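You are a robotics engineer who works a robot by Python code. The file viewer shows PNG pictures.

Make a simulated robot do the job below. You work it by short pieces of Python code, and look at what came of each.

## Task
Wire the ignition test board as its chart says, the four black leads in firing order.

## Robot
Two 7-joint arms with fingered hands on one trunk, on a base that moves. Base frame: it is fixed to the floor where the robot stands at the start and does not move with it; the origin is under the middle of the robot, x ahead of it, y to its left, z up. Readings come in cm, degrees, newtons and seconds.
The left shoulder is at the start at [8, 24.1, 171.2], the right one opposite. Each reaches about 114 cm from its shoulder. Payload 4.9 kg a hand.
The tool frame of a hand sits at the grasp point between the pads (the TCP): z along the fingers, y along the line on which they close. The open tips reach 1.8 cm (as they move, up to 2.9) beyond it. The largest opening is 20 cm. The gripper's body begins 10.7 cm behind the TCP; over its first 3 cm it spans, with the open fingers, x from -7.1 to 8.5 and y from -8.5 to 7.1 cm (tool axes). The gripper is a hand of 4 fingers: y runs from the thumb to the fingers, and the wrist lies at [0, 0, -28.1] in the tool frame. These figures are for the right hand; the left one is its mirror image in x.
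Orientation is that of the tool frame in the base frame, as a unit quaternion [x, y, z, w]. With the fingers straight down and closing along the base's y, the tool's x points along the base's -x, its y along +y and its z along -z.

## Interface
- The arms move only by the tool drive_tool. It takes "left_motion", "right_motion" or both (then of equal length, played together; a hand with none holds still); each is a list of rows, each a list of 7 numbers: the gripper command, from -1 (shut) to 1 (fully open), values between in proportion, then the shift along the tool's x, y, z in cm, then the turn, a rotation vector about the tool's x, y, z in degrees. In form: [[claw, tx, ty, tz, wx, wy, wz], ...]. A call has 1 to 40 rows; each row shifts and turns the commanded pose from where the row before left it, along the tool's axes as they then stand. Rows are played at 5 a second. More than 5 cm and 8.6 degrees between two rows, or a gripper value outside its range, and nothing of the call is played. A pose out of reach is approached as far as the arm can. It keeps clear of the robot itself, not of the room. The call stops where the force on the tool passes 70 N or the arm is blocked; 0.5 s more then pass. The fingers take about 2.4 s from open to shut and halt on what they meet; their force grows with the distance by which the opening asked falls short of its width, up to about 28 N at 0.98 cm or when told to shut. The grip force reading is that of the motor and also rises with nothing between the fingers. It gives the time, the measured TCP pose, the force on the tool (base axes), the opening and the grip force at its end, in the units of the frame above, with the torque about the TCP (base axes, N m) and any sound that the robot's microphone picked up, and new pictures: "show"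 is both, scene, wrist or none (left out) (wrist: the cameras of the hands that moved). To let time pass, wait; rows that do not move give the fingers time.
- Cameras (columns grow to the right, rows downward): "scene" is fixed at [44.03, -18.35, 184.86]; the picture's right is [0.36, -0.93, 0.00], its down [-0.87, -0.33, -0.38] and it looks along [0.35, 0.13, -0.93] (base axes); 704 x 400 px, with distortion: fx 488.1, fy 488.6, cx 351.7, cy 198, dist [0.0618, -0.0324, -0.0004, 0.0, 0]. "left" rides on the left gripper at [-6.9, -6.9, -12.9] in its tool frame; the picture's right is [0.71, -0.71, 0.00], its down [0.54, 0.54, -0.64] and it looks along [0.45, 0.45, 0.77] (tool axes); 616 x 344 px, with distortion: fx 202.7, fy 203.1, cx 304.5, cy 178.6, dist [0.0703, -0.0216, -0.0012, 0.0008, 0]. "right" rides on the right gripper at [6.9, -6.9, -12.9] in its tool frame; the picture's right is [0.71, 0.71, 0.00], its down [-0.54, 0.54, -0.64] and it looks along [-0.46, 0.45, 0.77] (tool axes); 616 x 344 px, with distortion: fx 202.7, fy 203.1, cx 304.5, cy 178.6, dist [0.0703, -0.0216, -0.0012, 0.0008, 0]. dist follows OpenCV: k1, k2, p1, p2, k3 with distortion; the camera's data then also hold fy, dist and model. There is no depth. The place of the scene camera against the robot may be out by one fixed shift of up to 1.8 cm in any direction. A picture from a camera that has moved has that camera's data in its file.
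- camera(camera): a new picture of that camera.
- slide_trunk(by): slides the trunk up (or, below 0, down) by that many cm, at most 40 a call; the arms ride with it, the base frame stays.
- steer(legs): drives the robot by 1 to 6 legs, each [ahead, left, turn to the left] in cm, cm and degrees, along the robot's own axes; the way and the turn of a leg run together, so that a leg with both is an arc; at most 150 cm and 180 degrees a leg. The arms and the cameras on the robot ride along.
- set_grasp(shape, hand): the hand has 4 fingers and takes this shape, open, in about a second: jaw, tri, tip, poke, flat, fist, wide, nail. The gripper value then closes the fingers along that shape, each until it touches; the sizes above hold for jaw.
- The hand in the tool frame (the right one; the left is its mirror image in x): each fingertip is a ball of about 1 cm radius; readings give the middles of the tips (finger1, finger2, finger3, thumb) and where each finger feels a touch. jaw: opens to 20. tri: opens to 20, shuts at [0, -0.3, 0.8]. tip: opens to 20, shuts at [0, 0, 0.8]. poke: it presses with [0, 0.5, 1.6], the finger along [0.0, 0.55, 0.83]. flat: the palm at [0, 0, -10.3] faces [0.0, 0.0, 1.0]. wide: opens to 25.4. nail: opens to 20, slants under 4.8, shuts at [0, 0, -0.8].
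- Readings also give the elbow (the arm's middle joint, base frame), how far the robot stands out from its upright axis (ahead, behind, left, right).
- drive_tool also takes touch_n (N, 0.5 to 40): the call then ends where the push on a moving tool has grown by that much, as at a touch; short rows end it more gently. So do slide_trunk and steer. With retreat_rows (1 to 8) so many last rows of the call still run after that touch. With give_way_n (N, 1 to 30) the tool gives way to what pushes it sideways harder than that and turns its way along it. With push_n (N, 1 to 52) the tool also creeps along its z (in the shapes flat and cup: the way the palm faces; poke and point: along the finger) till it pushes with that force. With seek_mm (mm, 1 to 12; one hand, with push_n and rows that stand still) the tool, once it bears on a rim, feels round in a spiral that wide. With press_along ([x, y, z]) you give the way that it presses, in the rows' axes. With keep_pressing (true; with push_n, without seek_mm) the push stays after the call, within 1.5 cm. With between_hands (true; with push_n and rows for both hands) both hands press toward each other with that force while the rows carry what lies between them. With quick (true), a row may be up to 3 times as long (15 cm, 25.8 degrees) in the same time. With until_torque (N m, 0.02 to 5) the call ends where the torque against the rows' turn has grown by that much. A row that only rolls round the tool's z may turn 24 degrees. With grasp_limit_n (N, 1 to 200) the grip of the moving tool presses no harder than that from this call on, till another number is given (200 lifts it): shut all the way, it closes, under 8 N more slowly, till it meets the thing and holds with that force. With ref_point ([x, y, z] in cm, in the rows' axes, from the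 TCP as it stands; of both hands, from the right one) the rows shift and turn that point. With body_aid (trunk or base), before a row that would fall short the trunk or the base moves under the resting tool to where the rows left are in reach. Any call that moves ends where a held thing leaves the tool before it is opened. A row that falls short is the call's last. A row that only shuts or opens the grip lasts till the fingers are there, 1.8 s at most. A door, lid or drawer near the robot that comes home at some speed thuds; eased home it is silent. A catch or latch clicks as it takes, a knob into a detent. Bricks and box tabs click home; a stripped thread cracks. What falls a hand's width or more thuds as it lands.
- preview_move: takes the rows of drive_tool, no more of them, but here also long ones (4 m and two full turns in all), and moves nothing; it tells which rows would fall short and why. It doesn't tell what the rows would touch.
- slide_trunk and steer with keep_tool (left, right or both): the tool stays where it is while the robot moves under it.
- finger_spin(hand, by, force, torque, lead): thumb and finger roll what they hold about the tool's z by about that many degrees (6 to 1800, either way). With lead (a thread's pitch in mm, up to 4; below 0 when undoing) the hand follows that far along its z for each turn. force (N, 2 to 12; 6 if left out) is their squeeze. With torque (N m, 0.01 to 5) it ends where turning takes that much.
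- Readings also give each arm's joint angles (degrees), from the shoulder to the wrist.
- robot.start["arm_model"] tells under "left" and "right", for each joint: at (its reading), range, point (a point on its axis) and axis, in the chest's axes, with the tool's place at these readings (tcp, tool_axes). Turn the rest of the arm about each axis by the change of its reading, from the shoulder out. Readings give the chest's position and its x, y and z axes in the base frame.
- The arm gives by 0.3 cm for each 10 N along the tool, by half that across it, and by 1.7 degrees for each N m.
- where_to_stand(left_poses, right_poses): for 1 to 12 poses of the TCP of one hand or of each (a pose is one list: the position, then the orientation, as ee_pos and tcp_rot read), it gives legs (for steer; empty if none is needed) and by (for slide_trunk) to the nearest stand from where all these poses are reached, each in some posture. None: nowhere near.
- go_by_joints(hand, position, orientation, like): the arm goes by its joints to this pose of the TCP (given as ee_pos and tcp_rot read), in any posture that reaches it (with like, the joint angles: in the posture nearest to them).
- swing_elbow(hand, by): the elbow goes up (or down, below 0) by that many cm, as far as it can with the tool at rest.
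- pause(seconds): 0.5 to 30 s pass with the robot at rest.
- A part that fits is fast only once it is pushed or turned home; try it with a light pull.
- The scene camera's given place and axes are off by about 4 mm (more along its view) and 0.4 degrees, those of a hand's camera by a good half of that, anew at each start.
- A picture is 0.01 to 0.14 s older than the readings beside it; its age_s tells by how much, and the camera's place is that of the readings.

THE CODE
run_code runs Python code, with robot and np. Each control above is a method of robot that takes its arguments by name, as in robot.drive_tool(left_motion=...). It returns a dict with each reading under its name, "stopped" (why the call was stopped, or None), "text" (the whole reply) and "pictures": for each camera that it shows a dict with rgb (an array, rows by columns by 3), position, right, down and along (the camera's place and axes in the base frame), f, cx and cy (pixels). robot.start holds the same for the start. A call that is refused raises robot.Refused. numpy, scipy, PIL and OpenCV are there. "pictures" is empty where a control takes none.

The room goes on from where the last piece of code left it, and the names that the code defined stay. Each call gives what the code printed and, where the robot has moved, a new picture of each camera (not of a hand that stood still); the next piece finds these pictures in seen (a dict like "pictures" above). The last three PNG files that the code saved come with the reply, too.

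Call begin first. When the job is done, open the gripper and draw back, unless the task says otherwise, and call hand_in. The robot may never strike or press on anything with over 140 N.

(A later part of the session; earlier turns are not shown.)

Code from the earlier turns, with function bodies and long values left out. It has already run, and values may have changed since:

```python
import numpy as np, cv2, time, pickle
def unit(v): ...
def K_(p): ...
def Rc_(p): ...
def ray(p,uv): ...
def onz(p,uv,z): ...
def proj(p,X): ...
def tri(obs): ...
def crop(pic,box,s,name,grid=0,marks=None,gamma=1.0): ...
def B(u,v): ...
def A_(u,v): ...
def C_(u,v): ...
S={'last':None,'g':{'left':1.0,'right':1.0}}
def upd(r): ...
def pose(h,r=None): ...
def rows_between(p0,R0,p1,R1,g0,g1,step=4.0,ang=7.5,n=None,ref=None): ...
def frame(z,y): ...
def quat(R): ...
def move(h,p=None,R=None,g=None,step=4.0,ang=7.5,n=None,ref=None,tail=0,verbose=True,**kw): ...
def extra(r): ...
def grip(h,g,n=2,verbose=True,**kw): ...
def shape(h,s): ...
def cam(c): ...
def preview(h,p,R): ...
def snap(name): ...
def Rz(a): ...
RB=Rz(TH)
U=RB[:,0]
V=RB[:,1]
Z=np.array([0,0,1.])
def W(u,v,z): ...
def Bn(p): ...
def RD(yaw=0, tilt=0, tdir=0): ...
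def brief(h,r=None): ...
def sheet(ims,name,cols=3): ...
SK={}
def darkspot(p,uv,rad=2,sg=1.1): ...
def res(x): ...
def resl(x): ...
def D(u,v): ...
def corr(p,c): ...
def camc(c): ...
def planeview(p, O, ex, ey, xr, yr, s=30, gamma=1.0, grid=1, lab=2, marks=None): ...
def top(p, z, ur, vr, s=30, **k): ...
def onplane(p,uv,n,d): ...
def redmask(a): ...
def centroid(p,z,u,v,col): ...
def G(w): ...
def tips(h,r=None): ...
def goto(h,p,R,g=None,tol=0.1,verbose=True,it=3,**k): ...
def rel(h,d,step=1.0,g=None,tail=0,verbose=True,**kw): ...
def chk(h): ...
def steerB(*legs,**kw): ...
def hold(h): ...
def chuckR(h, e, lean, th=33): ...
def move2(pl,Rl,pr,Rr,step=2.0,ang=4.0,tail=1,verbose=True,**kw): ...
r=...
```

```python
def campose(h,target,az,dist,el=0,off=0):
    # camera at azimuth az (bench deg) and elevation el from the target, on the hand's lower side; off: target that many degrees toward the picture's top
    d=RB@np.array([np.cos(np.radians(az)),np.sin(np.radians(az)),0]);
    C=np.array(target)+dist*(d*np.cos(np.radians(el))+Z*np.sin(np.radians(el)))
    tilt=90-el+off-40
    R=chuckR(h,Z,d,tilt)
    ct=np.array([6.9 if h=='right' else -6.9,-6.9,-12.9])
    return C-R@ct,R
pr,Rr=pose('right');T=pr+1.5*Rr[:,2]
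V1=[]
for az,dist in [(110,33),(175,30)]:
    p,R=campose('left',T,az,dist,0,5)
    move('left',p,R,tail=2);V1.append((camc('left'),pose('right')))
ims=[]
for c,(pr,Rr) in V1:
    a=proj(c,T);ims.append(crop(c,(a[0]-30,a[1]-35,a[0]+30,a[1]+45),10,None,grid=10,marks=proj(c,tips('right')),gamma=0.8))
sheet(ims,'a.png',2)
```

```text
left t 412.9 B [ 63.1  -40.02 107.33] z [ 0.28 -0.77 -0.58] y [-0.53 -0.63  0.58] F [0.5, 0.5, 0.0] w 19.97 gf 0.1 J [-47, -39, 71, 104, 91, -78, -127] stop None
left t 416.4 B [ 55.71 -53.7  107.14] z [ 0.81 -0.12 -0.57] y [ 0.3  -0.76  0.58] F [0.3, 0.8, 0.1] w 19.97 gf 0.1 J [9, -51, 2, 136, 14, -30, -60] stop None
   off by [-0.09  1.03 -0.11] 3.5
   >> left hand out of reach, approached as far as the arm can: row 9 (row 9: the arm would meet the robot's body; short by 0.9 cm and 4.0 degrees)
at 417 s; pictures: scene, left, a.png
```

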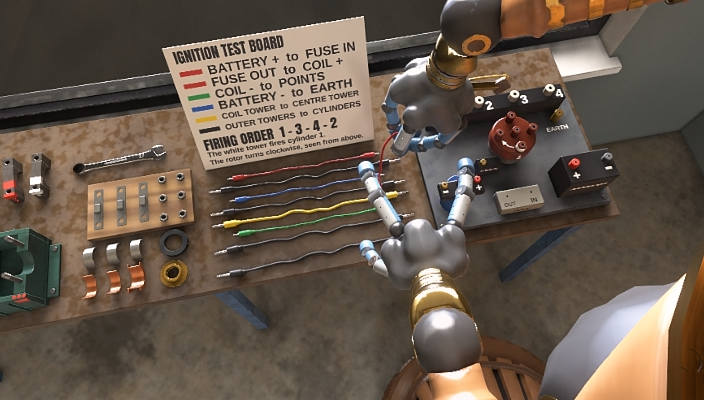

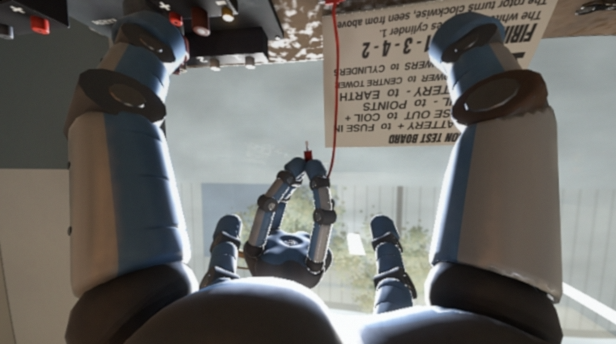

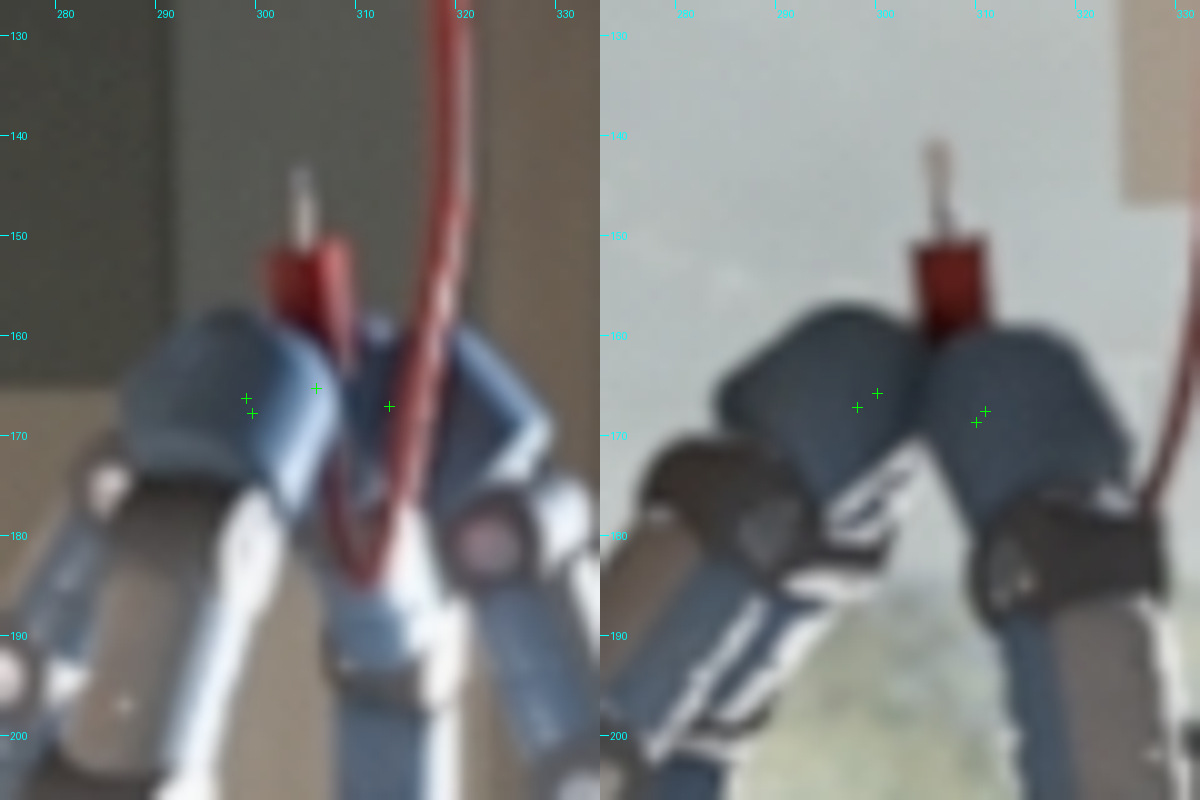

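```python
lib6=r'''
def intool(c,pR):
    p,R=pR;q=dict(c);q['position']=R.T@(np.array(c['position'])-p)
    for k in('right','down','along'):q[k]=R.T@np.array(c[k])
    return q
def fitplug(obs,x0=None,prior=None):
    # obs: (camera, uv, s or None); s = distance from the pin tip. returns tip, axis (tip->cable)
    from scipy.optimize import least_squares
    t0=tri([(c,uv) for c,uv,s in obs if s==0])[0] if x0 is None else x0[0]
    e0=x0[1] if x0 is not None else None
    if e0 is None:
        s1=max(s for c,uv,s in obs if s is not None);e0=unit(tri([(c,uv) for c,uv,s in obs if s==s1])[0]-t0)
    a=unit(np.cross(e0,[.3,.8,.5]));b=np.cross(e0,a)
    def un(x):return t0+x[:3],unit(e0+a*x[3]+b*x[4])
    def res(x):
        t,e=un(x);o=[]
        for c,uv,s in obs:
            if s is not None:o+=list((proj(c,t+s*e)-uv)/0.35)
            else:
                p0,p1=proj(c,[t,t+3*e]);d=unit(p1-p0);w=np.array(uv)-p0;o.append((d[0]*w[1]-d[1]*w[0])/0.35)
        if prior is not None:
            w=np.array(prior[0])-t;o+=list((w-e*(w@e))/prior[1])
        return np.array(o)
    r=least_squares(res,np.zeros(5));t,e=un(r.x);return t,e,r.fun
'''
open('lib6.py','w').write(lib6); exec(lib6)
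c1,c2=[intool(c,pR) for c,pR in V1]
ob=[(c1,(304.4,143.3),0),(c1,(305.2,151.0),1.3),(c1,(307.8,172),None),(c2,(306.0,140.3),0),(c2,(307.3,150.4),1.3),(c2,(308.2,158.5),None)]
t,e,f=fitplug(ob);print(t,e,f,np.degrees(np.arccos(-e[2])),t+e*(0.75-t[2])/e[2],(0.75-t[2])/e[2])
PL={'right':(t,e)}
chk2=S['last'];print(chk2['right_touch'])
```

```text
[0.25 0.1  4.51] [-0.27  0.15 -0.95] [-0.26 -1.    0.23  0.25 -0.06  0.16  1.62 -0.3  -0.96  0.12] 17.63281926724464 [-0.8   0.67  0.75] 3.945819055764921
[None, [-0.21, 1.2, 0.74], [-0.99, 0.33, 0.7], [0.0, 0.03, 0.87]]
at 417 s; pictures: none, as the robot has not moved
```

```python
lc=camc('left');sc=camc('scene')
g0=W(69,-50,86)
move('left',W(58,-40,100),chuckR('left',Z,V-U,40))
p,R=campose('left',g0,95,28,17,0)
move('left',p,R,g=G(12),tail=2);print(Bn(tips('left')))
lc=camc('left');sc=camc('scene')
a=proj(lc,g0);b=proj(sc,g0)
sheet([crop(lc,(a[0]-30,a[1]-35,a[0]+30,a[1]+35),10,None,grid=5),crop(sc,(b[0]-30,b[1]-35,b[0]+30,b[1]+35),10,None,grid=5)],'a.png',2)
```

```text
left t 418.2 B [ 57.97 -40.03  99.97] z [ 0.45 -0.46 -0.76] y [-0.12 -0.88  0.46] F [-0.5, -1.1, 0.4] w 19.97 gf 0.0 J [-36, -50, 47, 117, 66, -51, -96] stop None
left t 420.5 B [ 68.01 -38.55  88.76] z [ 0.05 -0.54 -0.84] y [-0.65 -0.66  0.38] F [0.5, 0.4, 0.6] w 11.93 gf 0.0 J [-78, -45, 69, 80, 81, -64, -135] stop None
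[[ 62.82 -35.35  85.41]
 [ 63.57 -43.61  90.81]
 [ 73.34 -42.61  90.73]
 [ 72.59 -34.37  85.35]]
at 420 s; pictures: scene, left, a.png
```

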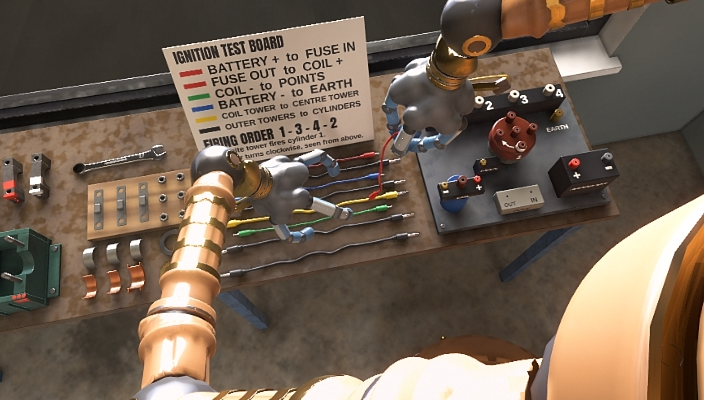

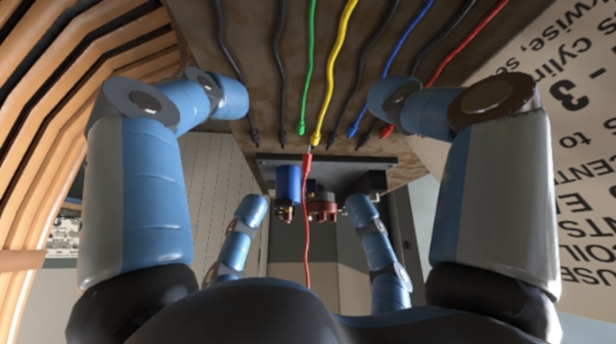

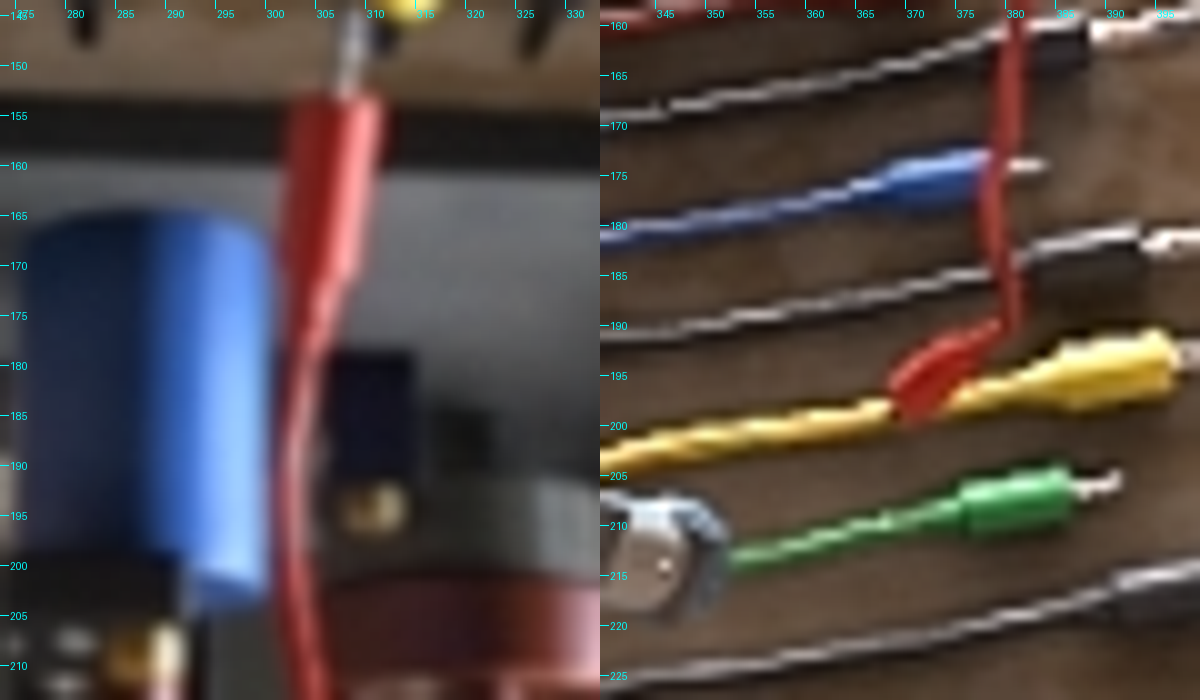

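```python
ob=[(lc,(307.5,153.3),1.4),(lc,(305.4,171.3),4.15),(lc,(304,178.5),None),(sc,(371.2,196.5),1.4),(sc,(375,193),4.15),(sc,(377.5,191.5),None)]
t,e,f=fitplug(ob,x0=(g0-2*Z,Z));print(Bn(t),Bn(e),f)
cab=tri([(lc,(307.5,260)),(sc,(381,160))]);print(Bn(cab[0]),cab[1])
Rk=chuckR('left',e,V,22);print(Bn(Rk[:,2]))
Xg=t+(1.4+1.25)*e;Pk=Xg-0.8*Rk[:,2]
move('left',Pk+W(0,5,0),Rk,g=G(6))
goto('left',Pk+W(0,2,0),Rk,step=1.0)
r=upd(robot.pause(seconds=1))
lc=camc('left');sc=camc('scene');b=proj(sc,Xg);mk=[t,t+1.4*e,Xg,t+4.15*e]
sheet([crop(lc,(255,120,355,220),7,None,grid=10,marks=proj(lc,mk)),crop(sc,(b[0]-35,b[1]-45,b[0]+35,b[1]+25),10,None,grid=10,marks=proj(sc,mk))],'a.png',2)
```

```text
[ 69.87 -50.31  80.54] [-0.13 -0.25  0.96] [ 2.07 -0.01 -0.09  1.09  0.87  0.47  2.58  0.32  2.15  0.15]
[ 70.37 -52.43  96.91] [0.74 0.74]
[ 0.13 -0.13 -0.98]
left t 421.8 B [ 69.54 -45.73  83.79] z [ 0.13 -0.13 -0.98] y [-0.71 -0.7   0.  ] F [-0.3, 1.1, 0.1] w 6.4 gf 0.3 J [-86, -43, 59, 91, 41, -60, -103] stop None
left t 426.9 B [ 69.48 -48.93  84.  ] z [ 0.13 -0.14 -0.98] y [-0.71 -0.7   0.  ] F [0.7, 0.4, 0.3] w 6.0 gf 0.1 J [-87, -41, 59, 92, 38, -61, -100] stop None
at 428 s; pictures: scene, left, a.png
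```

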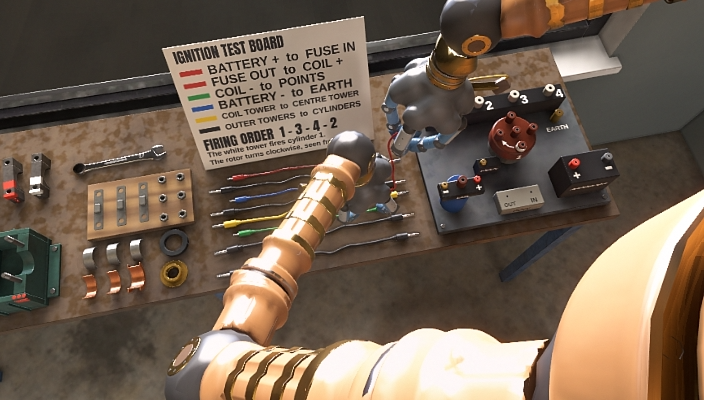

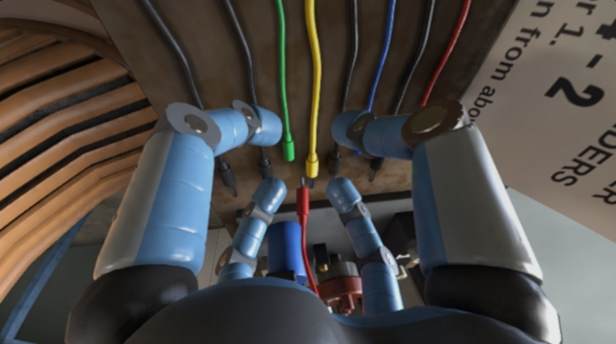

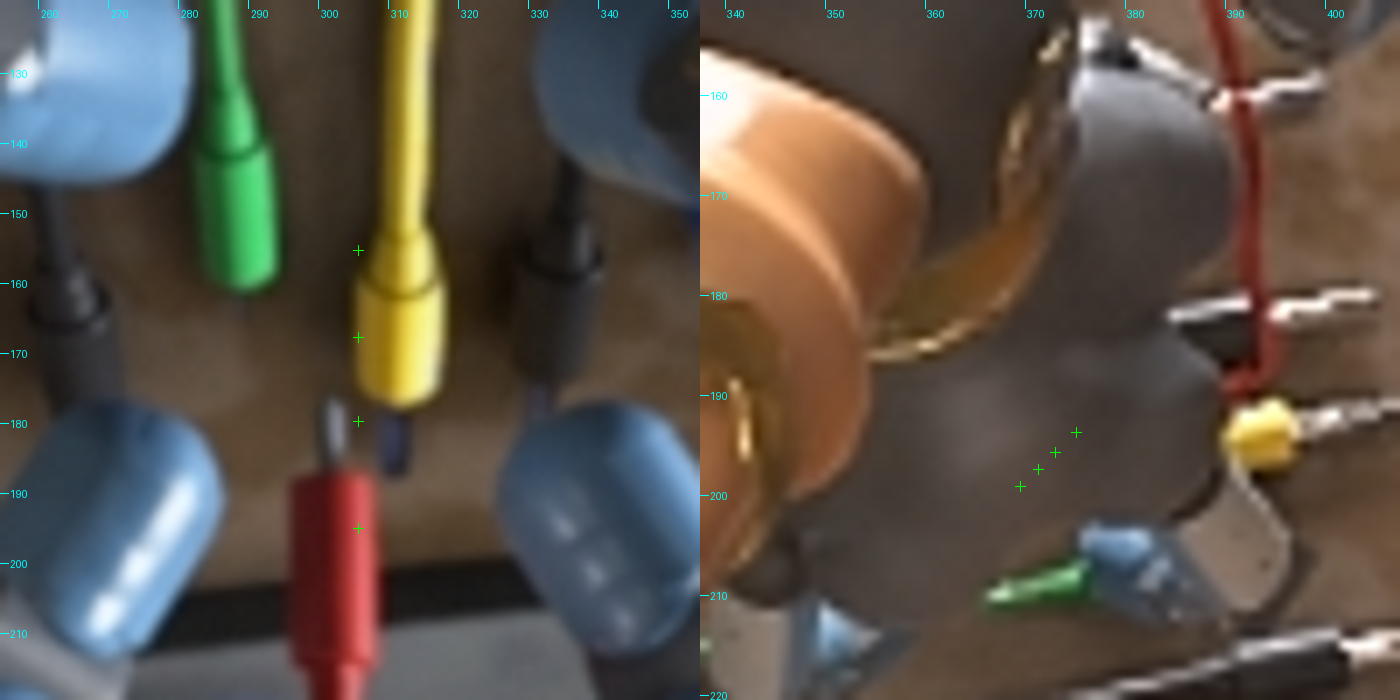

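```python
Rk=chuckR('left',Z,unit(V-0.7*U),30)
move('left',W(66,-43,86),Rk,g=G(8),step=1.5)
move('right',pose('right')[0]+W(0,0,3),None,step=1)
r=upd(robot.pause(seconds=3));chk('right')
lc=camc('left');sc=camc('scene');g0=W(69.6,-51,86)
a=proj(lc,g0);b=proj(sc,g0)
sheet([crop(lc,(a[0]-30,a[1]-35,a[0]+30,a[1]+35),10,None,grid=5),crop(sc,(b[0]-30,b[1]-35,b[0]+30,b[1]+35),10,None,grid=5)],'a.png',2)
```

```text
left t 430.0 B [ 66.02 -43.01  85.91] z [ 0.29 -0.41 -0.87] y [-0.23 -0.91  0.35] F [-0.1, -0.4, -0.7] w 8.01 gf 0.1 J [-61, -40, 55, 93, 59, -50, -98] stop None
right t 431.3 B [ 69.02 -56.09 111.05] z [ 0.01  0.18 -0.98] y [-0.7   0.7   0.12] F [0.1, 0.8, -0.6] w 0.41 gf 10.2 J [-7, 79, -107, 82, 82, -61, -55] stop None
    right [[0.88, 0.22, 0.66], [0.06, 1.89, 0.73], [-1.59, 0.04, 0.84], [-0.03, -0.64, 0.71]] [None, [-0.12, 1.17, 0.7], [-0.87, 0.39, 0.69], [-0.01, -0.03, 0.83]]
at 435 s; pictures: scene, right, left, a.png
```

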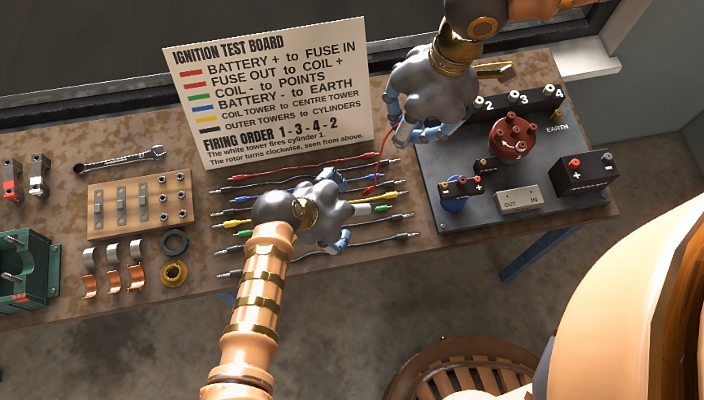

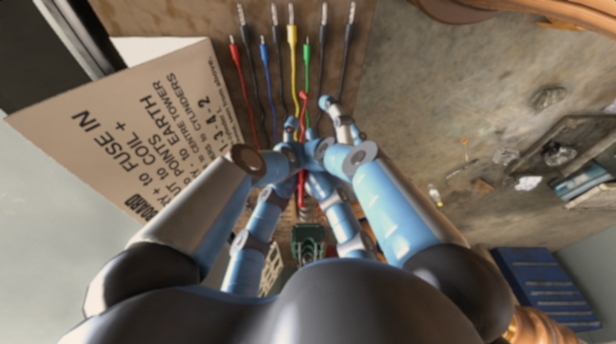

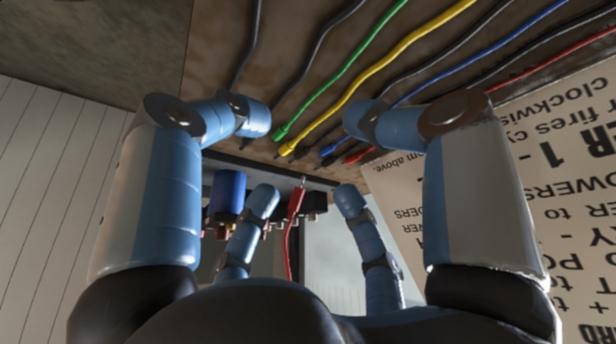

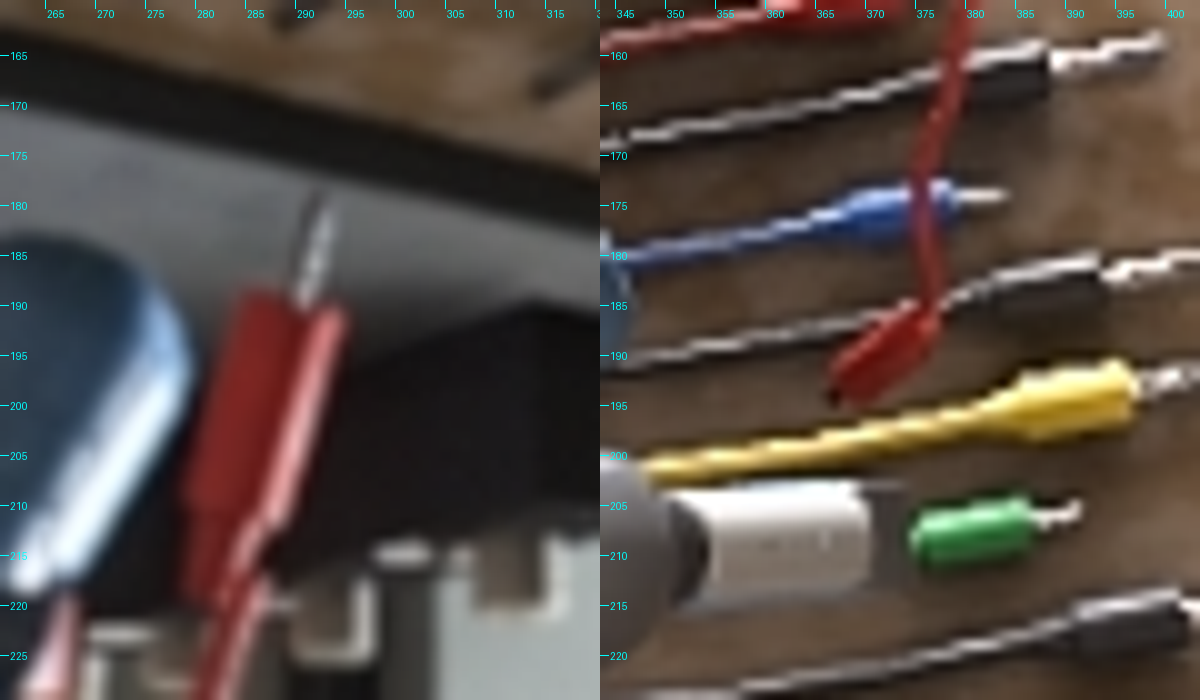

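```python
def redc(p,box):
    a=p['rgb'][box[1]:box[3],box[0]:box[2]].astype(float);m=np.clip(a[...,0]-1.8*np.maximum(a[...,1],a[...,2])-10,0,None)
    ys,xs=np.mgrid[box[1]:box[3],box[0]:box[2]];return np.array([(m*xs).sum(),(m*ys).sum()])/m.sum()
for i in range(14):
    r=upd(robot.pause(seconds=0.7));print(r['time'],redc(cam('left'),(275,186,320,203)),redc(cam('scene'),(358,183,392,198)))
```

```text
435.6 [287.17 196.81] [373.17 189.26]
436.7 [288.78 196.49] [374.02 189.53]
437.6 [288.23 196.65] [375.07 189.46]
438.6 [288.   196.63] [376.18 189.28]
439.3 [289.83 196.28] [374.76 189.4 ]
440.4 [289.47 196.22] [374.85 189.33]
441.1 [289.4 196.3] [374.82 189.35]
441.8 [289.46 196.19] [374.81 189.36]
442.5 [289.44 196.22] [374.83 189.34]
443.2 [289.48 196.18] [374.79 189.39]
443.9 [289.44 196.2 ] [374.8  189.35]
444.6 [289.45 196.22] [374.84 189.33]
445.3 [289.46 196.25] [374.85 189.33]
446.0 [289.45 196.22] [374.8  189.36]
at 446 s; pictures: scene
```

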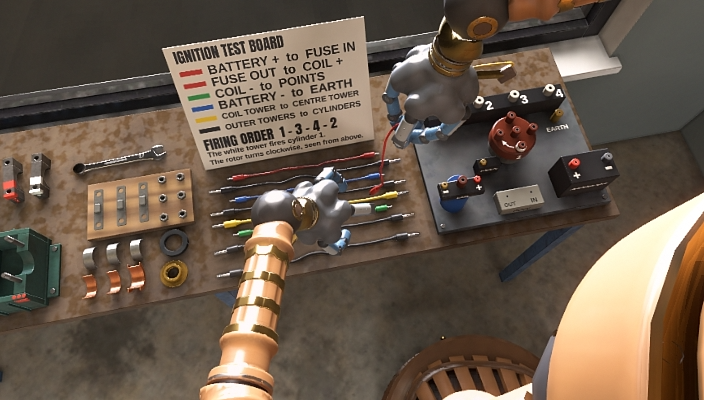

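```python
lc=camc('left');sc=camc('scene')
a=proj(lc,g0);b=proj(sc,g0)
sheet([crop(lc,(a[0]-30,a[1]-35,a[0]+30,a[1]+35),10,None,grid=5),crop(sc,(b[0]-30,b[1]-35,b[0]+30,b[1]+35),10,None,grid=5)],'a.png',2)
```

```text
at 446 s; pictures: a.png
```

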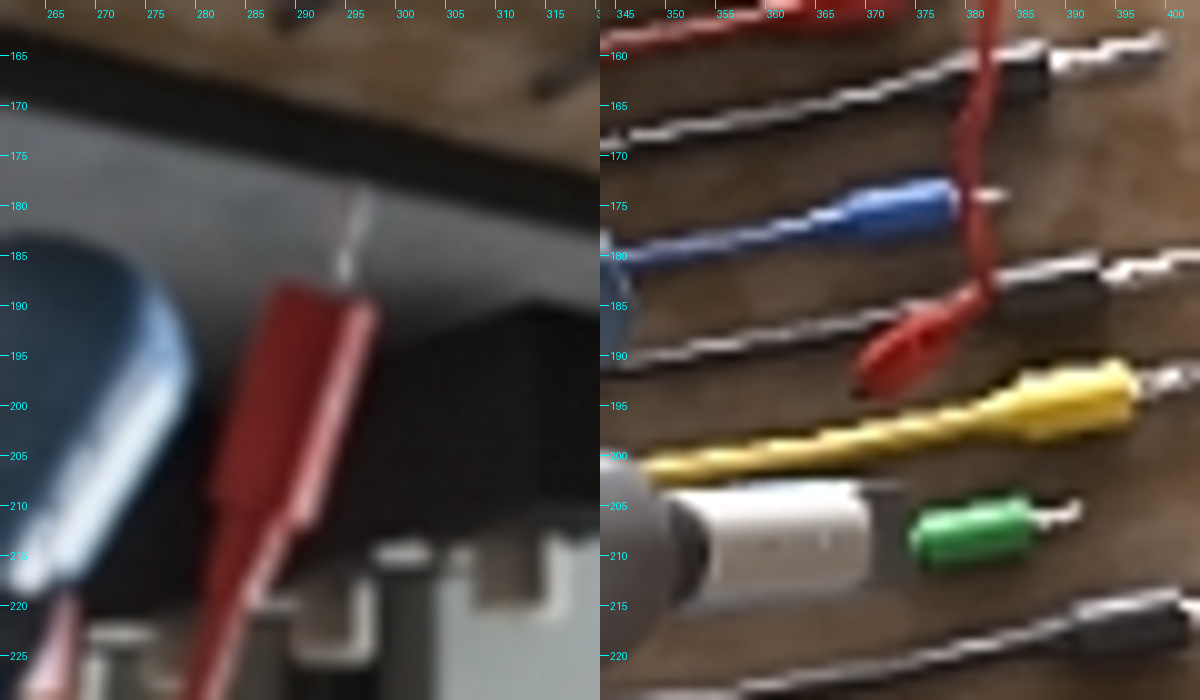

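```python
ob=[(lc,(296.2,178.3),0),(lc,(293.2,188.7),1.4),(lc,(286.6,210.8),4.15),(lc,(284,219.5),None),(sc,(372,191.3),1.4),(sc,(376.5,187.5),4.15),(sc,(379,185.5),None)]
t,e,f=fitplug(ob,x0=(g0-2*Z,Z));print(Bn(t),Bn(e),f)
Rk=chuckR('left',Z,unit(V-0.9*U),27);print('rel',Rk.T@e,np.degrees(np.arccos(-e@Rk[:,2])))
Xg=t+(1.4+1.25)*e;Pk=Xg-0.8*Rk[:,2]
goto('left',Pk+W(-2.5,3,0),Rk,g=G(5.5),step=1.5)
goto('left',Pk,Rk,step=0.7)
r=upd(robot.pause(seconds=1))
lc=camc('left');sc=camc('scene');b=proj(sc,Xg);mk=[t,t+1.4*e,Xg,t+4.15*e]
sheet([crop(lc,(255,120,355,220),7,None,grid=10,marks=proj(lc,mk)),crop(sc,(b[0]-35,b[1]-45,b[0]+35,b[1]+25),10,None,grid=10,marks=proj(sc,mk))],'a.png',2)
```

```text
[ 69.96 -50.35  83.91] [-0.15 -0.27  0.95] [ 0.55 -1.22 -0.24  0.28 -0.46  0.7  -0.26  0.51 -0.37 -0.28 -0.09  0.66]
rel [ 0.16  0.58 -0.8 ] 36.753093094986355
left t 451.0 B [ 66.95 -47.76  87.12] z [ 0.3  -0.35 -0.89] y [-0.11 -0.94  0.33] F [-0.2, 0.2, -1.2] w 5.51 gf 0.1 J [-59, -36, 52, 99, 45, -54, -81] stop None
left t 456.4 B [ 69.32 -50.83  87.15] z [ 0.31 -0.34 -0.89] y [-0.11 -0.94  0.32] F [0.0, -0.8, 0.3] w 5.51 gf 0.1 J [-62, -32, 55, 98, 41, -56, -78] stop None
at 457 s; pictures: scene, left, a.png
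```

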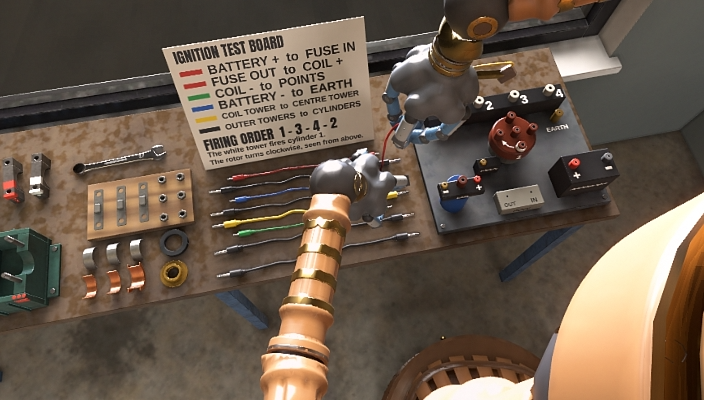

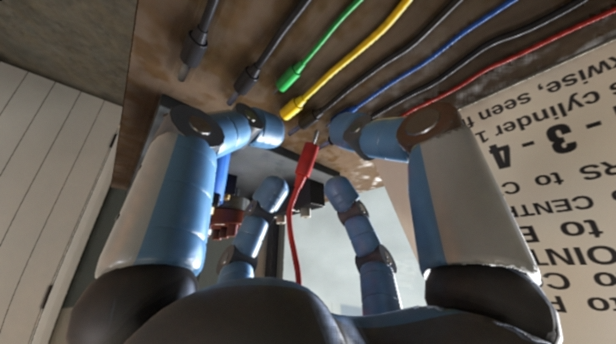

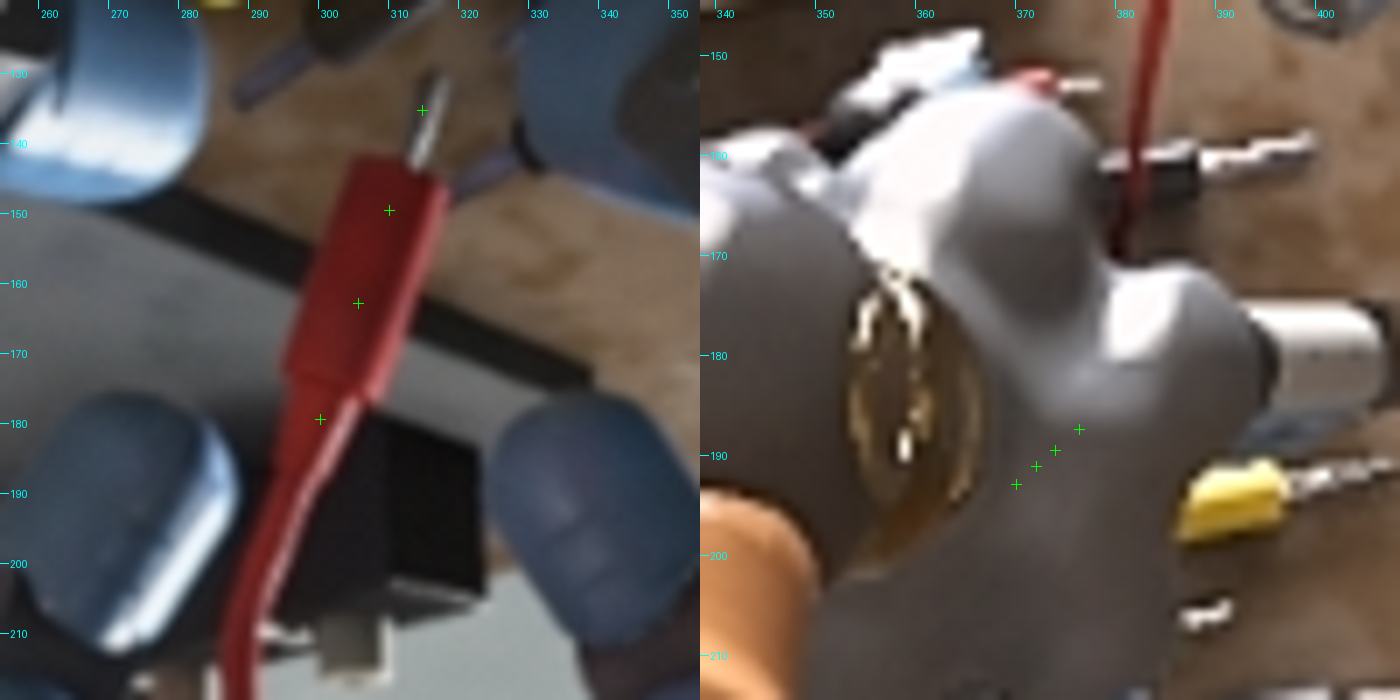

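```python
r=rel('left',-0.42*e,1.0,tail=1,verbose=False)
ims=[]
for w in (2.2,1.5,1.1,0.7):
    r=grip('left',G(w),n=3,grasp_limit_n=200);lc=camc('left');ims.append(crop(lc,(270,120,340,210),5,None,gamma=0.8))
sheet(ims,'a.png',4)
```

```text
left w 2.22 gf 0.0 [[-2.02, 0.0, 0.75], [0.04, 1.97, 0.73], [1.98, 0.01, 0.79], [0.01, -2.12, 0.87]] [('right_touch', [None, [-0.19, 1.19, 0.68], [-1.03, 0.38, 0.64], [0.03, -0.07, 0.76]])] [-0.3, -0.3, -0.2] None
left w 1.86 gf 8.6 [[-1.62, -0.01, 0.58], [0.01, 1.36, 0.51], [1.24, -0.03, 0.52], [-0.05, -1.58, 0.71]] [('left_touch', [[-0.83, -0.03, 0.73], [-0.08, 0.56, 0.21], [0.35, 0.0, 0.33], [-0.2, -0.86, 0.86]]), ('right_touch', [None, [-0.19, 1.19, 0.67], [-1.02, 0.42, 0.68], [0.01, -0.08, 0.74]])] [-0.3, -0.3, 0.0] None
left w 1.85 gf 14.6 [[-1.46, -0.02, 0.65], [-0.15, 1.2, 0.49], [1.2, -0.11, 0.48], [-0.06, -1.56, 0.57]] [('left_touch', [[-0.85, -0.07, 0.57], [-0.09, 0.47, 0.22], [0.45, 0.1, 0.31], [-0.13, -0.86, 0.76]]), ('right_touch', [None, [-0.21, 1.14, 0.65], [-1.02, 0.44, 0.67], [0.01, -0.1, 0.78]])] [0.4, -0.2, -0.5] None
left w 1.85 gf 19.4 [[-1.46, -0.02, 0.65], [-0.13, 1.2, 0.44], [1.02, -0.12, 0.41], [-0.06, -1.56, 0.57]] [('left_touch', [[-0.86, -0.16, 0.6], [-0.08, 0.52, 0.24], [0.43, -0.1, 0.28], [-0.17, -0.9, 0.73]]), ('right_touch', [None, [-0.18, 1.19, 0.73], [-1.02, 0.5, 0.65], [0.04, -0.07, 0.83]])] [0.1, -0.2, 0.1] None
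at 464 s; pictures: scene, left, a.png
```

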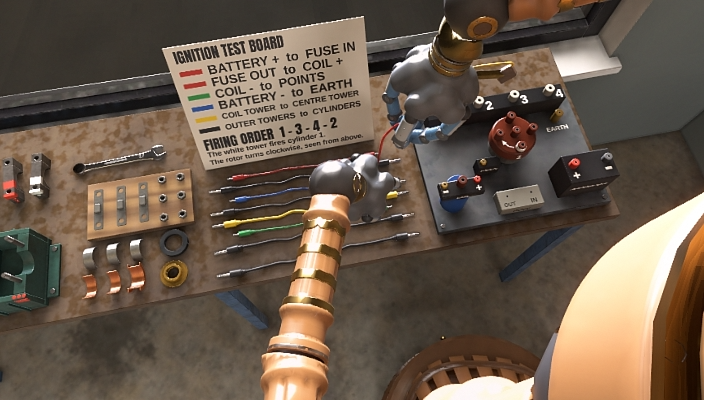

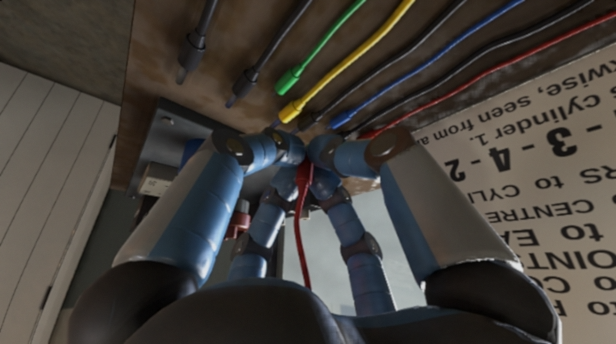

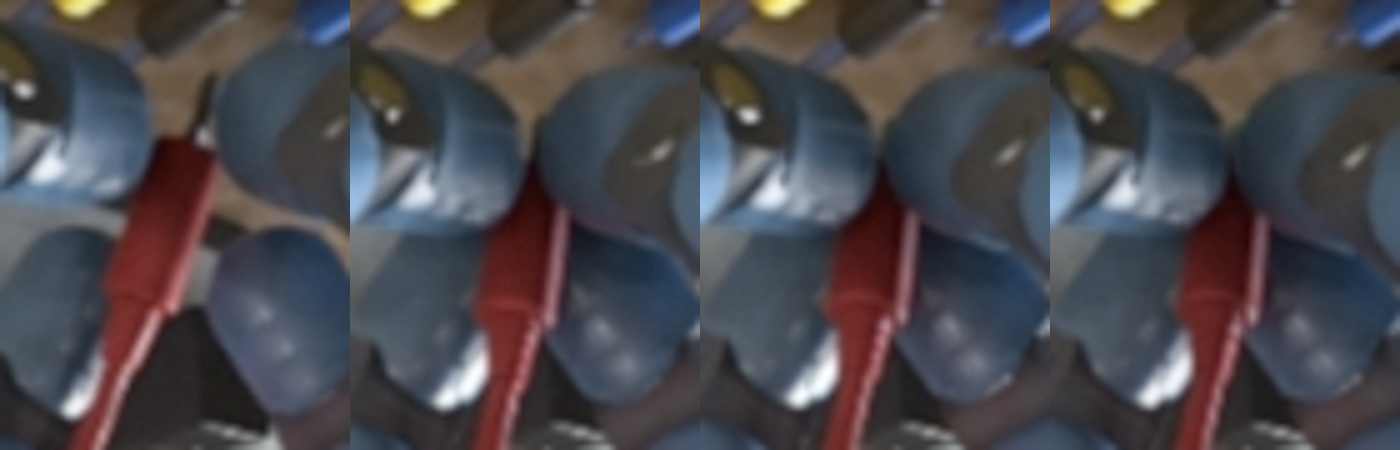

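```python
ZL=W(67,-42,97)
pR_,RR_=campose('right',ZL-2.5*Z,-90,27,10,22);print(Bn(pR_))
r=move2(W(68,-45,92),chuckR('left',Z,unit(V-0.5*U),22),pR_+W(0,-5,5),chuckR('right',Z,-V,40));chk('left');chk('right')
V2=[]
for az in (110,175):
    d=Rz(az)@U
    r=move2(ZL,chuckR('left',Z,d,20),pR_,RR_,tail=3);V2.append((camc('right'),pose('left'),tips('left')))
chk('left');chk('right')
ims=[]
for c,(pl,Rl),tp in V2:
    a=proj(c,pl+1.5*Rl[:,2]);ims.append(crop(c,(a[0]-30,a[1]-35,a[0]+30,a[1]+45),10,None,grid=10,marks=proj(c,tp),gamma=0.8))
sheet(ims,'a.png',2)
```

```text
[ 67.   -52.62 101.75]
left t 466.0 B [ 68.17 -45.    92.16] z [ 0.16 -0.33 -0.93] y [-0.34 -0.9   0.26] F [-0.3, 0.0, -0.5] w 1.89 gf 20.0 J [-71, -41, 62, 101, 52, -65, -91] stop None
right t 466.0 B [ 66.98 -57.6  106.62] z [-0.01  0.64 -0.77] y [-0.71  0.54  0.46] F [-0.1, 0.1, -0.2] w 0.41 gf 10.6 J [12, 64, -108, 89, 82, -36, -74] stop None
    left [[-1.46, -0.02, 0.65], [-0.01, 1.13, 0.37], [1.02, -0.12, 0.41], [-0.06, -1.56, 0.57]] [[-0.88, -0.01, 0.61], [-0.13, 0.51, 0.17], [0.37, -0.11, 0.28], [-0.14, -0.89, 0.66]]
    right [[0.88, 0.22, 0.66], [0.06, 1.89, 0.73], [-1.59, 0.04, 0.84], [-0.03, -0.64, 0.71]] [None, [-0.18, 1.16, 0.67], [-1.1, 0.35, 0.72], [0.02, -0.06, 0.83]]
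left t 468.3 B [ 66.84 -42.08  96.92] z [ 0.12 -0.32 -0.94] y [-0.43 -0.87  0.24] F [-0.7, -0.5, -0.5] w 1.88 gf 19.5 J [-71, -47, 64, 106, 57, -70, -94] stop None
right t 468.3 B [ 67.11 -52.5  101.79] z [ 0.    0.88 -0.47] y [-0.71  0.33  0.62] F [0.1, -0.6, -1.0] w 0.41 gf 10.6 J [13, 42, -95, 73, 106, -33, -120] stop None
left t 472.8 B [ 67.07 -41.97  96.95] z [ 0.35 -0.03 -0.94] y [ 0.6  -0.77  0.25] F [-0.2, -0.2, 0.1] w 1.88 gf 19.4 J [-46, -30, 51, 117, 20, -76, -35] stop None
right t 472.8 B [ 67.   -52.65 101.81] z [ 0.    0.88 -0.47] y [-0.71  0.33  0.62] F [0.5, -0.1, 0.0] w 0.41 gf 10.3 J [14, 42, -95, 73, 106, -33, -120] stop None
    left [[-1.46, -0.02, 0.65], [0.07, 1.15, 0.48], [0.99, -0.01, 0.47], [-0.05, -1.42, 0.63]] [[-0.83, -0.06, 0.63], [-0.16, 0.5, 0.29], [0.31, -0.05, 0.32], [-0.14, -0.79, 0.74]]
    right [[0.88, 0.22, 0.66], [0.1, 1.8, 0.68], [-1.59, 0.04, 0.84], [-0.03, -0.64, 0.71]] [None, [-0.15, 1.1, 0.69], [-0.98, 0.35, 0.63], [-0.04, -0.08, 0.86]]
at 473 s; pictures: scene, right, left, a.png
```

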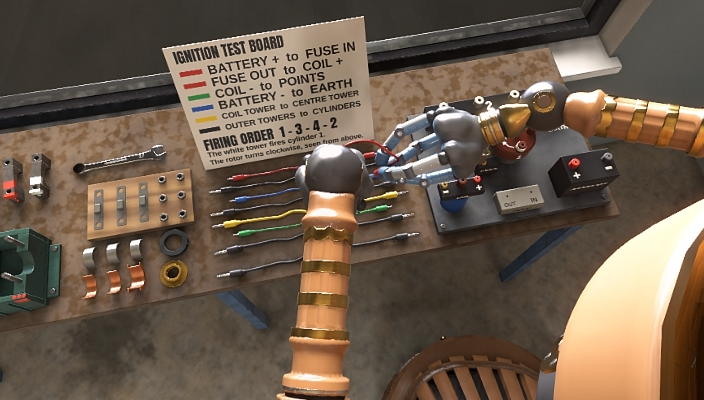

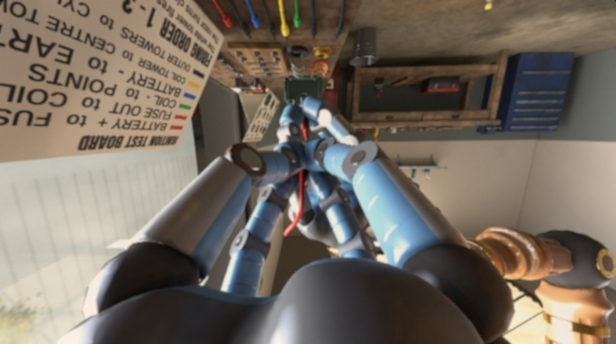

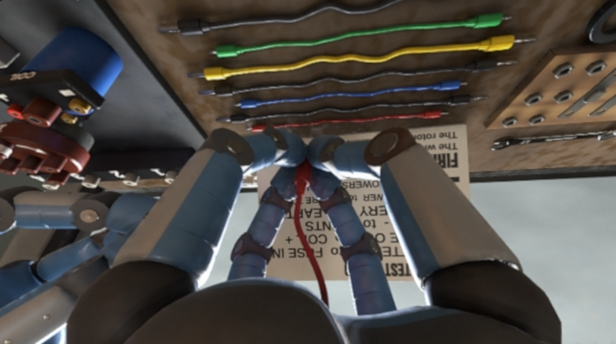

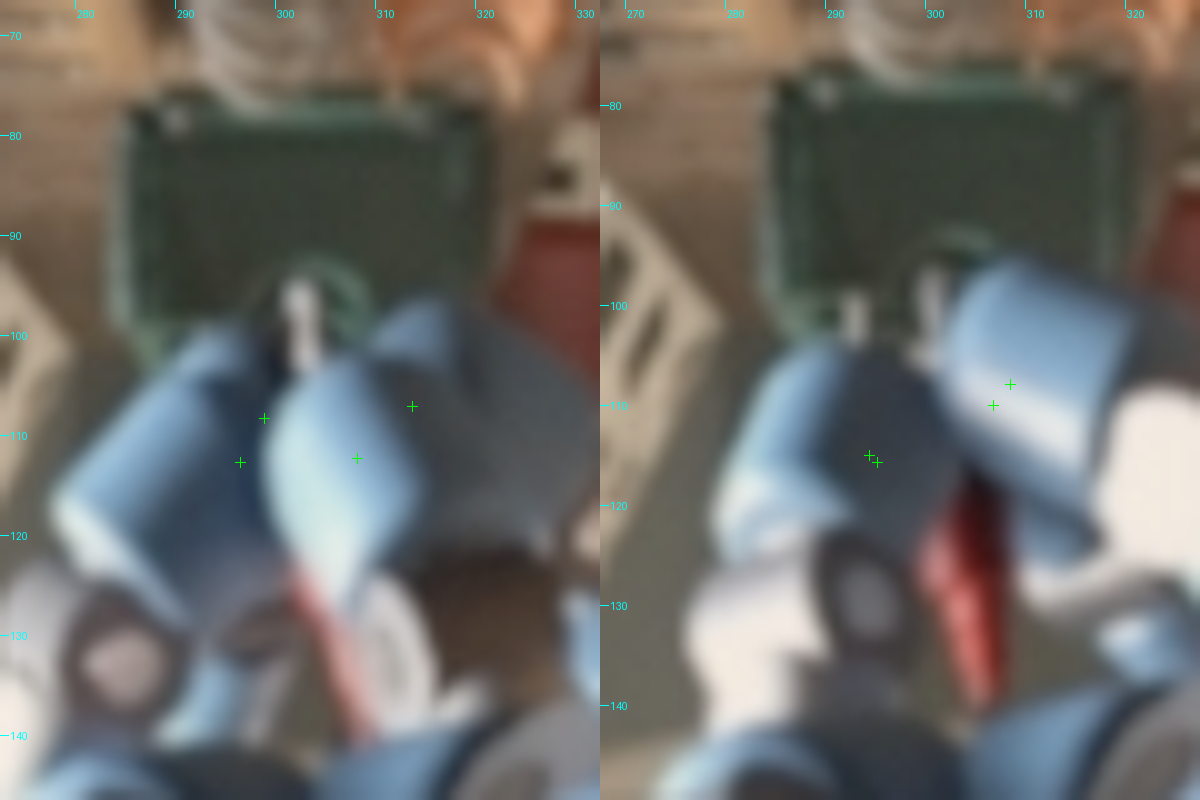

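```python
lc=camc('left');own=intool(lc,pose('left'))
c1,c2=[intool(c,pR) for c,pR,tp in V2]
ob=[(c1,(302.2,94.6),0),(c1,(303.2,103.5),None),(c2,(300.3,96.3),0),(c2,(304,126),4.15),(c2,(305.8,136),None),(own,(302.7,182),4.15),(own,(300.3,191),None)]
t,e,f=fitplug(ob,x0=(np.array([0,0,2.5]),np.array([0,.2,-1])));print(t,e,f,np.degrees(np.arccos(-e[2])),t+e*(0.5-t[2])/e[2],(0.5-t[2])/e[2])
PL['left']=(t,e)
sheet([crop(lc,(270,130,340,220),8,None,grid=10,gamma=0.7,marks=proj(own,[t,t+1.4*e,t+4.15*e,t+5.15*e]))],'a.png',1)
```

```text
[-0.33 -0.79  2.47] [ 0.07  0.27 -0.96] [-2.15 -5.23 -0.07  0.82 -1.77  1.67  8.33 -1.05 -1.4  -0.67  0.47] 16.252690120407255 [-0.19 -0.23  0.5 ] 2.047327318449508
at 473 s; pictures: a.png
```

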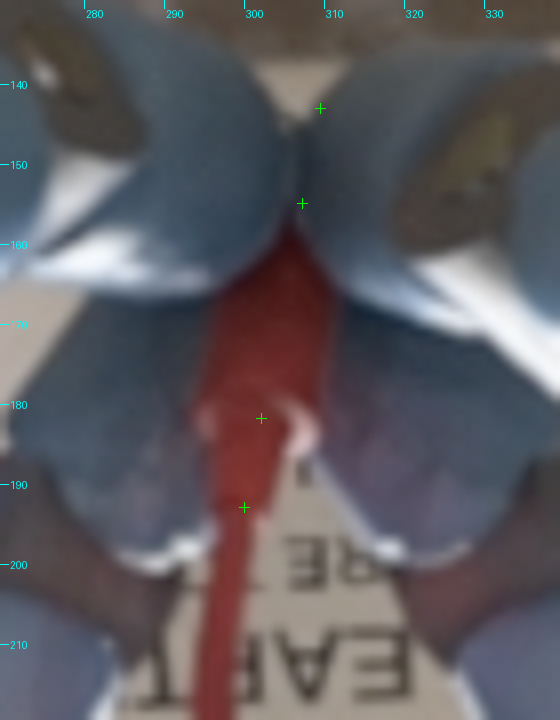

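```python
def plugR(h,az,e=None):
    e=PL[h][1] if e is None else e
    c=np.array([1,-1,0.]) if h=='right' else np.array([-1,-1,0.])
    a=unit(c-e*(c@e));d=Rz(az)@U
    return np.array([d,np.cross(Z,d),Z]).T@np.array([a,np.cross(e,a),e])
def over(h,n,ht,az,off=(0,0)):
    R=plugR(h,az);return SK[n]+W(off[0],off[1],ht)-R@PL[h][0],R
PL['right']=(np.array([0.55,0,4.4]),unit([-0.28,0.16,-0.95]))
PL['left']=(np.array([-0.34,-0.83,2.65]),unit([0.07,0.27,-0.96]))
pR_,RR_=over('right','B+',2.0,-100);pL_,RL_=campose('left',SK['B+']+1.0*Z,125,27,18,22);print(Bn(pR_),Bn(pL_))
r=move2(W(63,-48,104),chuckR('left',Z,Rz(130)@U,30),W(67,-64,105),RR_)
r=move2(pL_+W(0,4,4),RL_,pR_+W(0,0,8),RR_);chk('left');chk('right')
r=move2(pL_,RL_,pR_,RR_,step=1.5,tail=3)
def view(c,n,h,s=12,w=25,up=35,dn=25,gamma=0.8,extra_marks=[]):
    p,R=pose(h);t,e=PL[h];a=proj(c,SK[n])
    im=crop(c,(a[0]-w,a[1]-dn,a[0]+w,a[1]+up),s,None,grid=10,marks=proj(c,[SK[n],p+R@t,p+R@(t+1.4*e)]+extra_marks),gamma=gamma);return im
lc=camc('left');sc=camc('scene')
sheet([view(lc,'B+','right',up=45,dn=15),view(sc,'B+','right')],'a.png',2)
```

```text
[ 67.1  -95.96  94.26] [ 61.82 -87.19  97.6 ]
left t 476.6 B [ 62.96 -47.99 103.96] z [ 0.32 -0.38 -0.87] y [-0.14 -0.92  0.36] F [0.0, 0.2, -0.3] w 1.89 gf 19.7 J [-54, -47, 53, 125, 49, -64, -71] stop None
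right t 476.6 B [ 66.98 -64.01 104.94] z [ 0.14  0.29 -0.95] y [-0.58  0.8   0.16] F [-0.5, 0.2, 0.0] w 0.46 gf 10.1 J [8, 71, -113, 96, 59, -52, -37] stop None
left t 481.7 B [ 61.54 -83.28 101.48] z [ 0.46 -0.66 -0.59] y [-0.35 -0.75  0.57] F [0.0, 0.4, -0.1] w 1.9 gf 19.8 J [-51, -26, 21, 117, 23, -39, -62] stop None
right t 481.7 B [ 67.14 -96.16 102.26] z [ 0.14  0.29 -0.95] y [-0.57  0.8   0.16] F [0.1, 0.9, -1.2] w 0.46 gf 10.3 J [40, 80, -127, 104, 70, -38, -64] stop None
    left [[-1.43, 0.02, 0.52], [0.07, 1.15, 0.48], [1.0, -0.08, 0.38], [-0.04, -1.33, 0.48]] [[-0.92, -0.17, 0.56], [-0.13, 0.46, 0.29], [0.28, 0.03, 0.28], [-0.19, -0.78, 0.69]]
    right [[0.88, 0.22, 0.66], [0.1, 1.8, 0.68], [-1.59, 0.04, 0.84], [-0.03, -0.64, 0.71]] [None, [-0.18, 1.24, 0.73], [-1.04, 0.46, 0.7], [0.02, -0.06, 0.82]]
left t 484.0 B [ 61.88 -87.11  97.64] z [ 0.46 -0.66 -0.59] y [-0.35 -0.75  0.57] F [-0.1, 0.4, 0.0] w 1.93 gf 20.0 J [-50, -22, 18, 109, 20, -35, -61] stop None
right t 484.0 B [ 67.03 -95.86  94.25] z [ 0.14  0.29 -0.95] y [-0.57  0.8   0.16] F [-0.2, 0.8, -0.7] w 0.46 gf 10.0 J [38, 73, -131, 95, 67, -34, -66] stop None
at 484 s; pictures: scene, right, left, a.png
```

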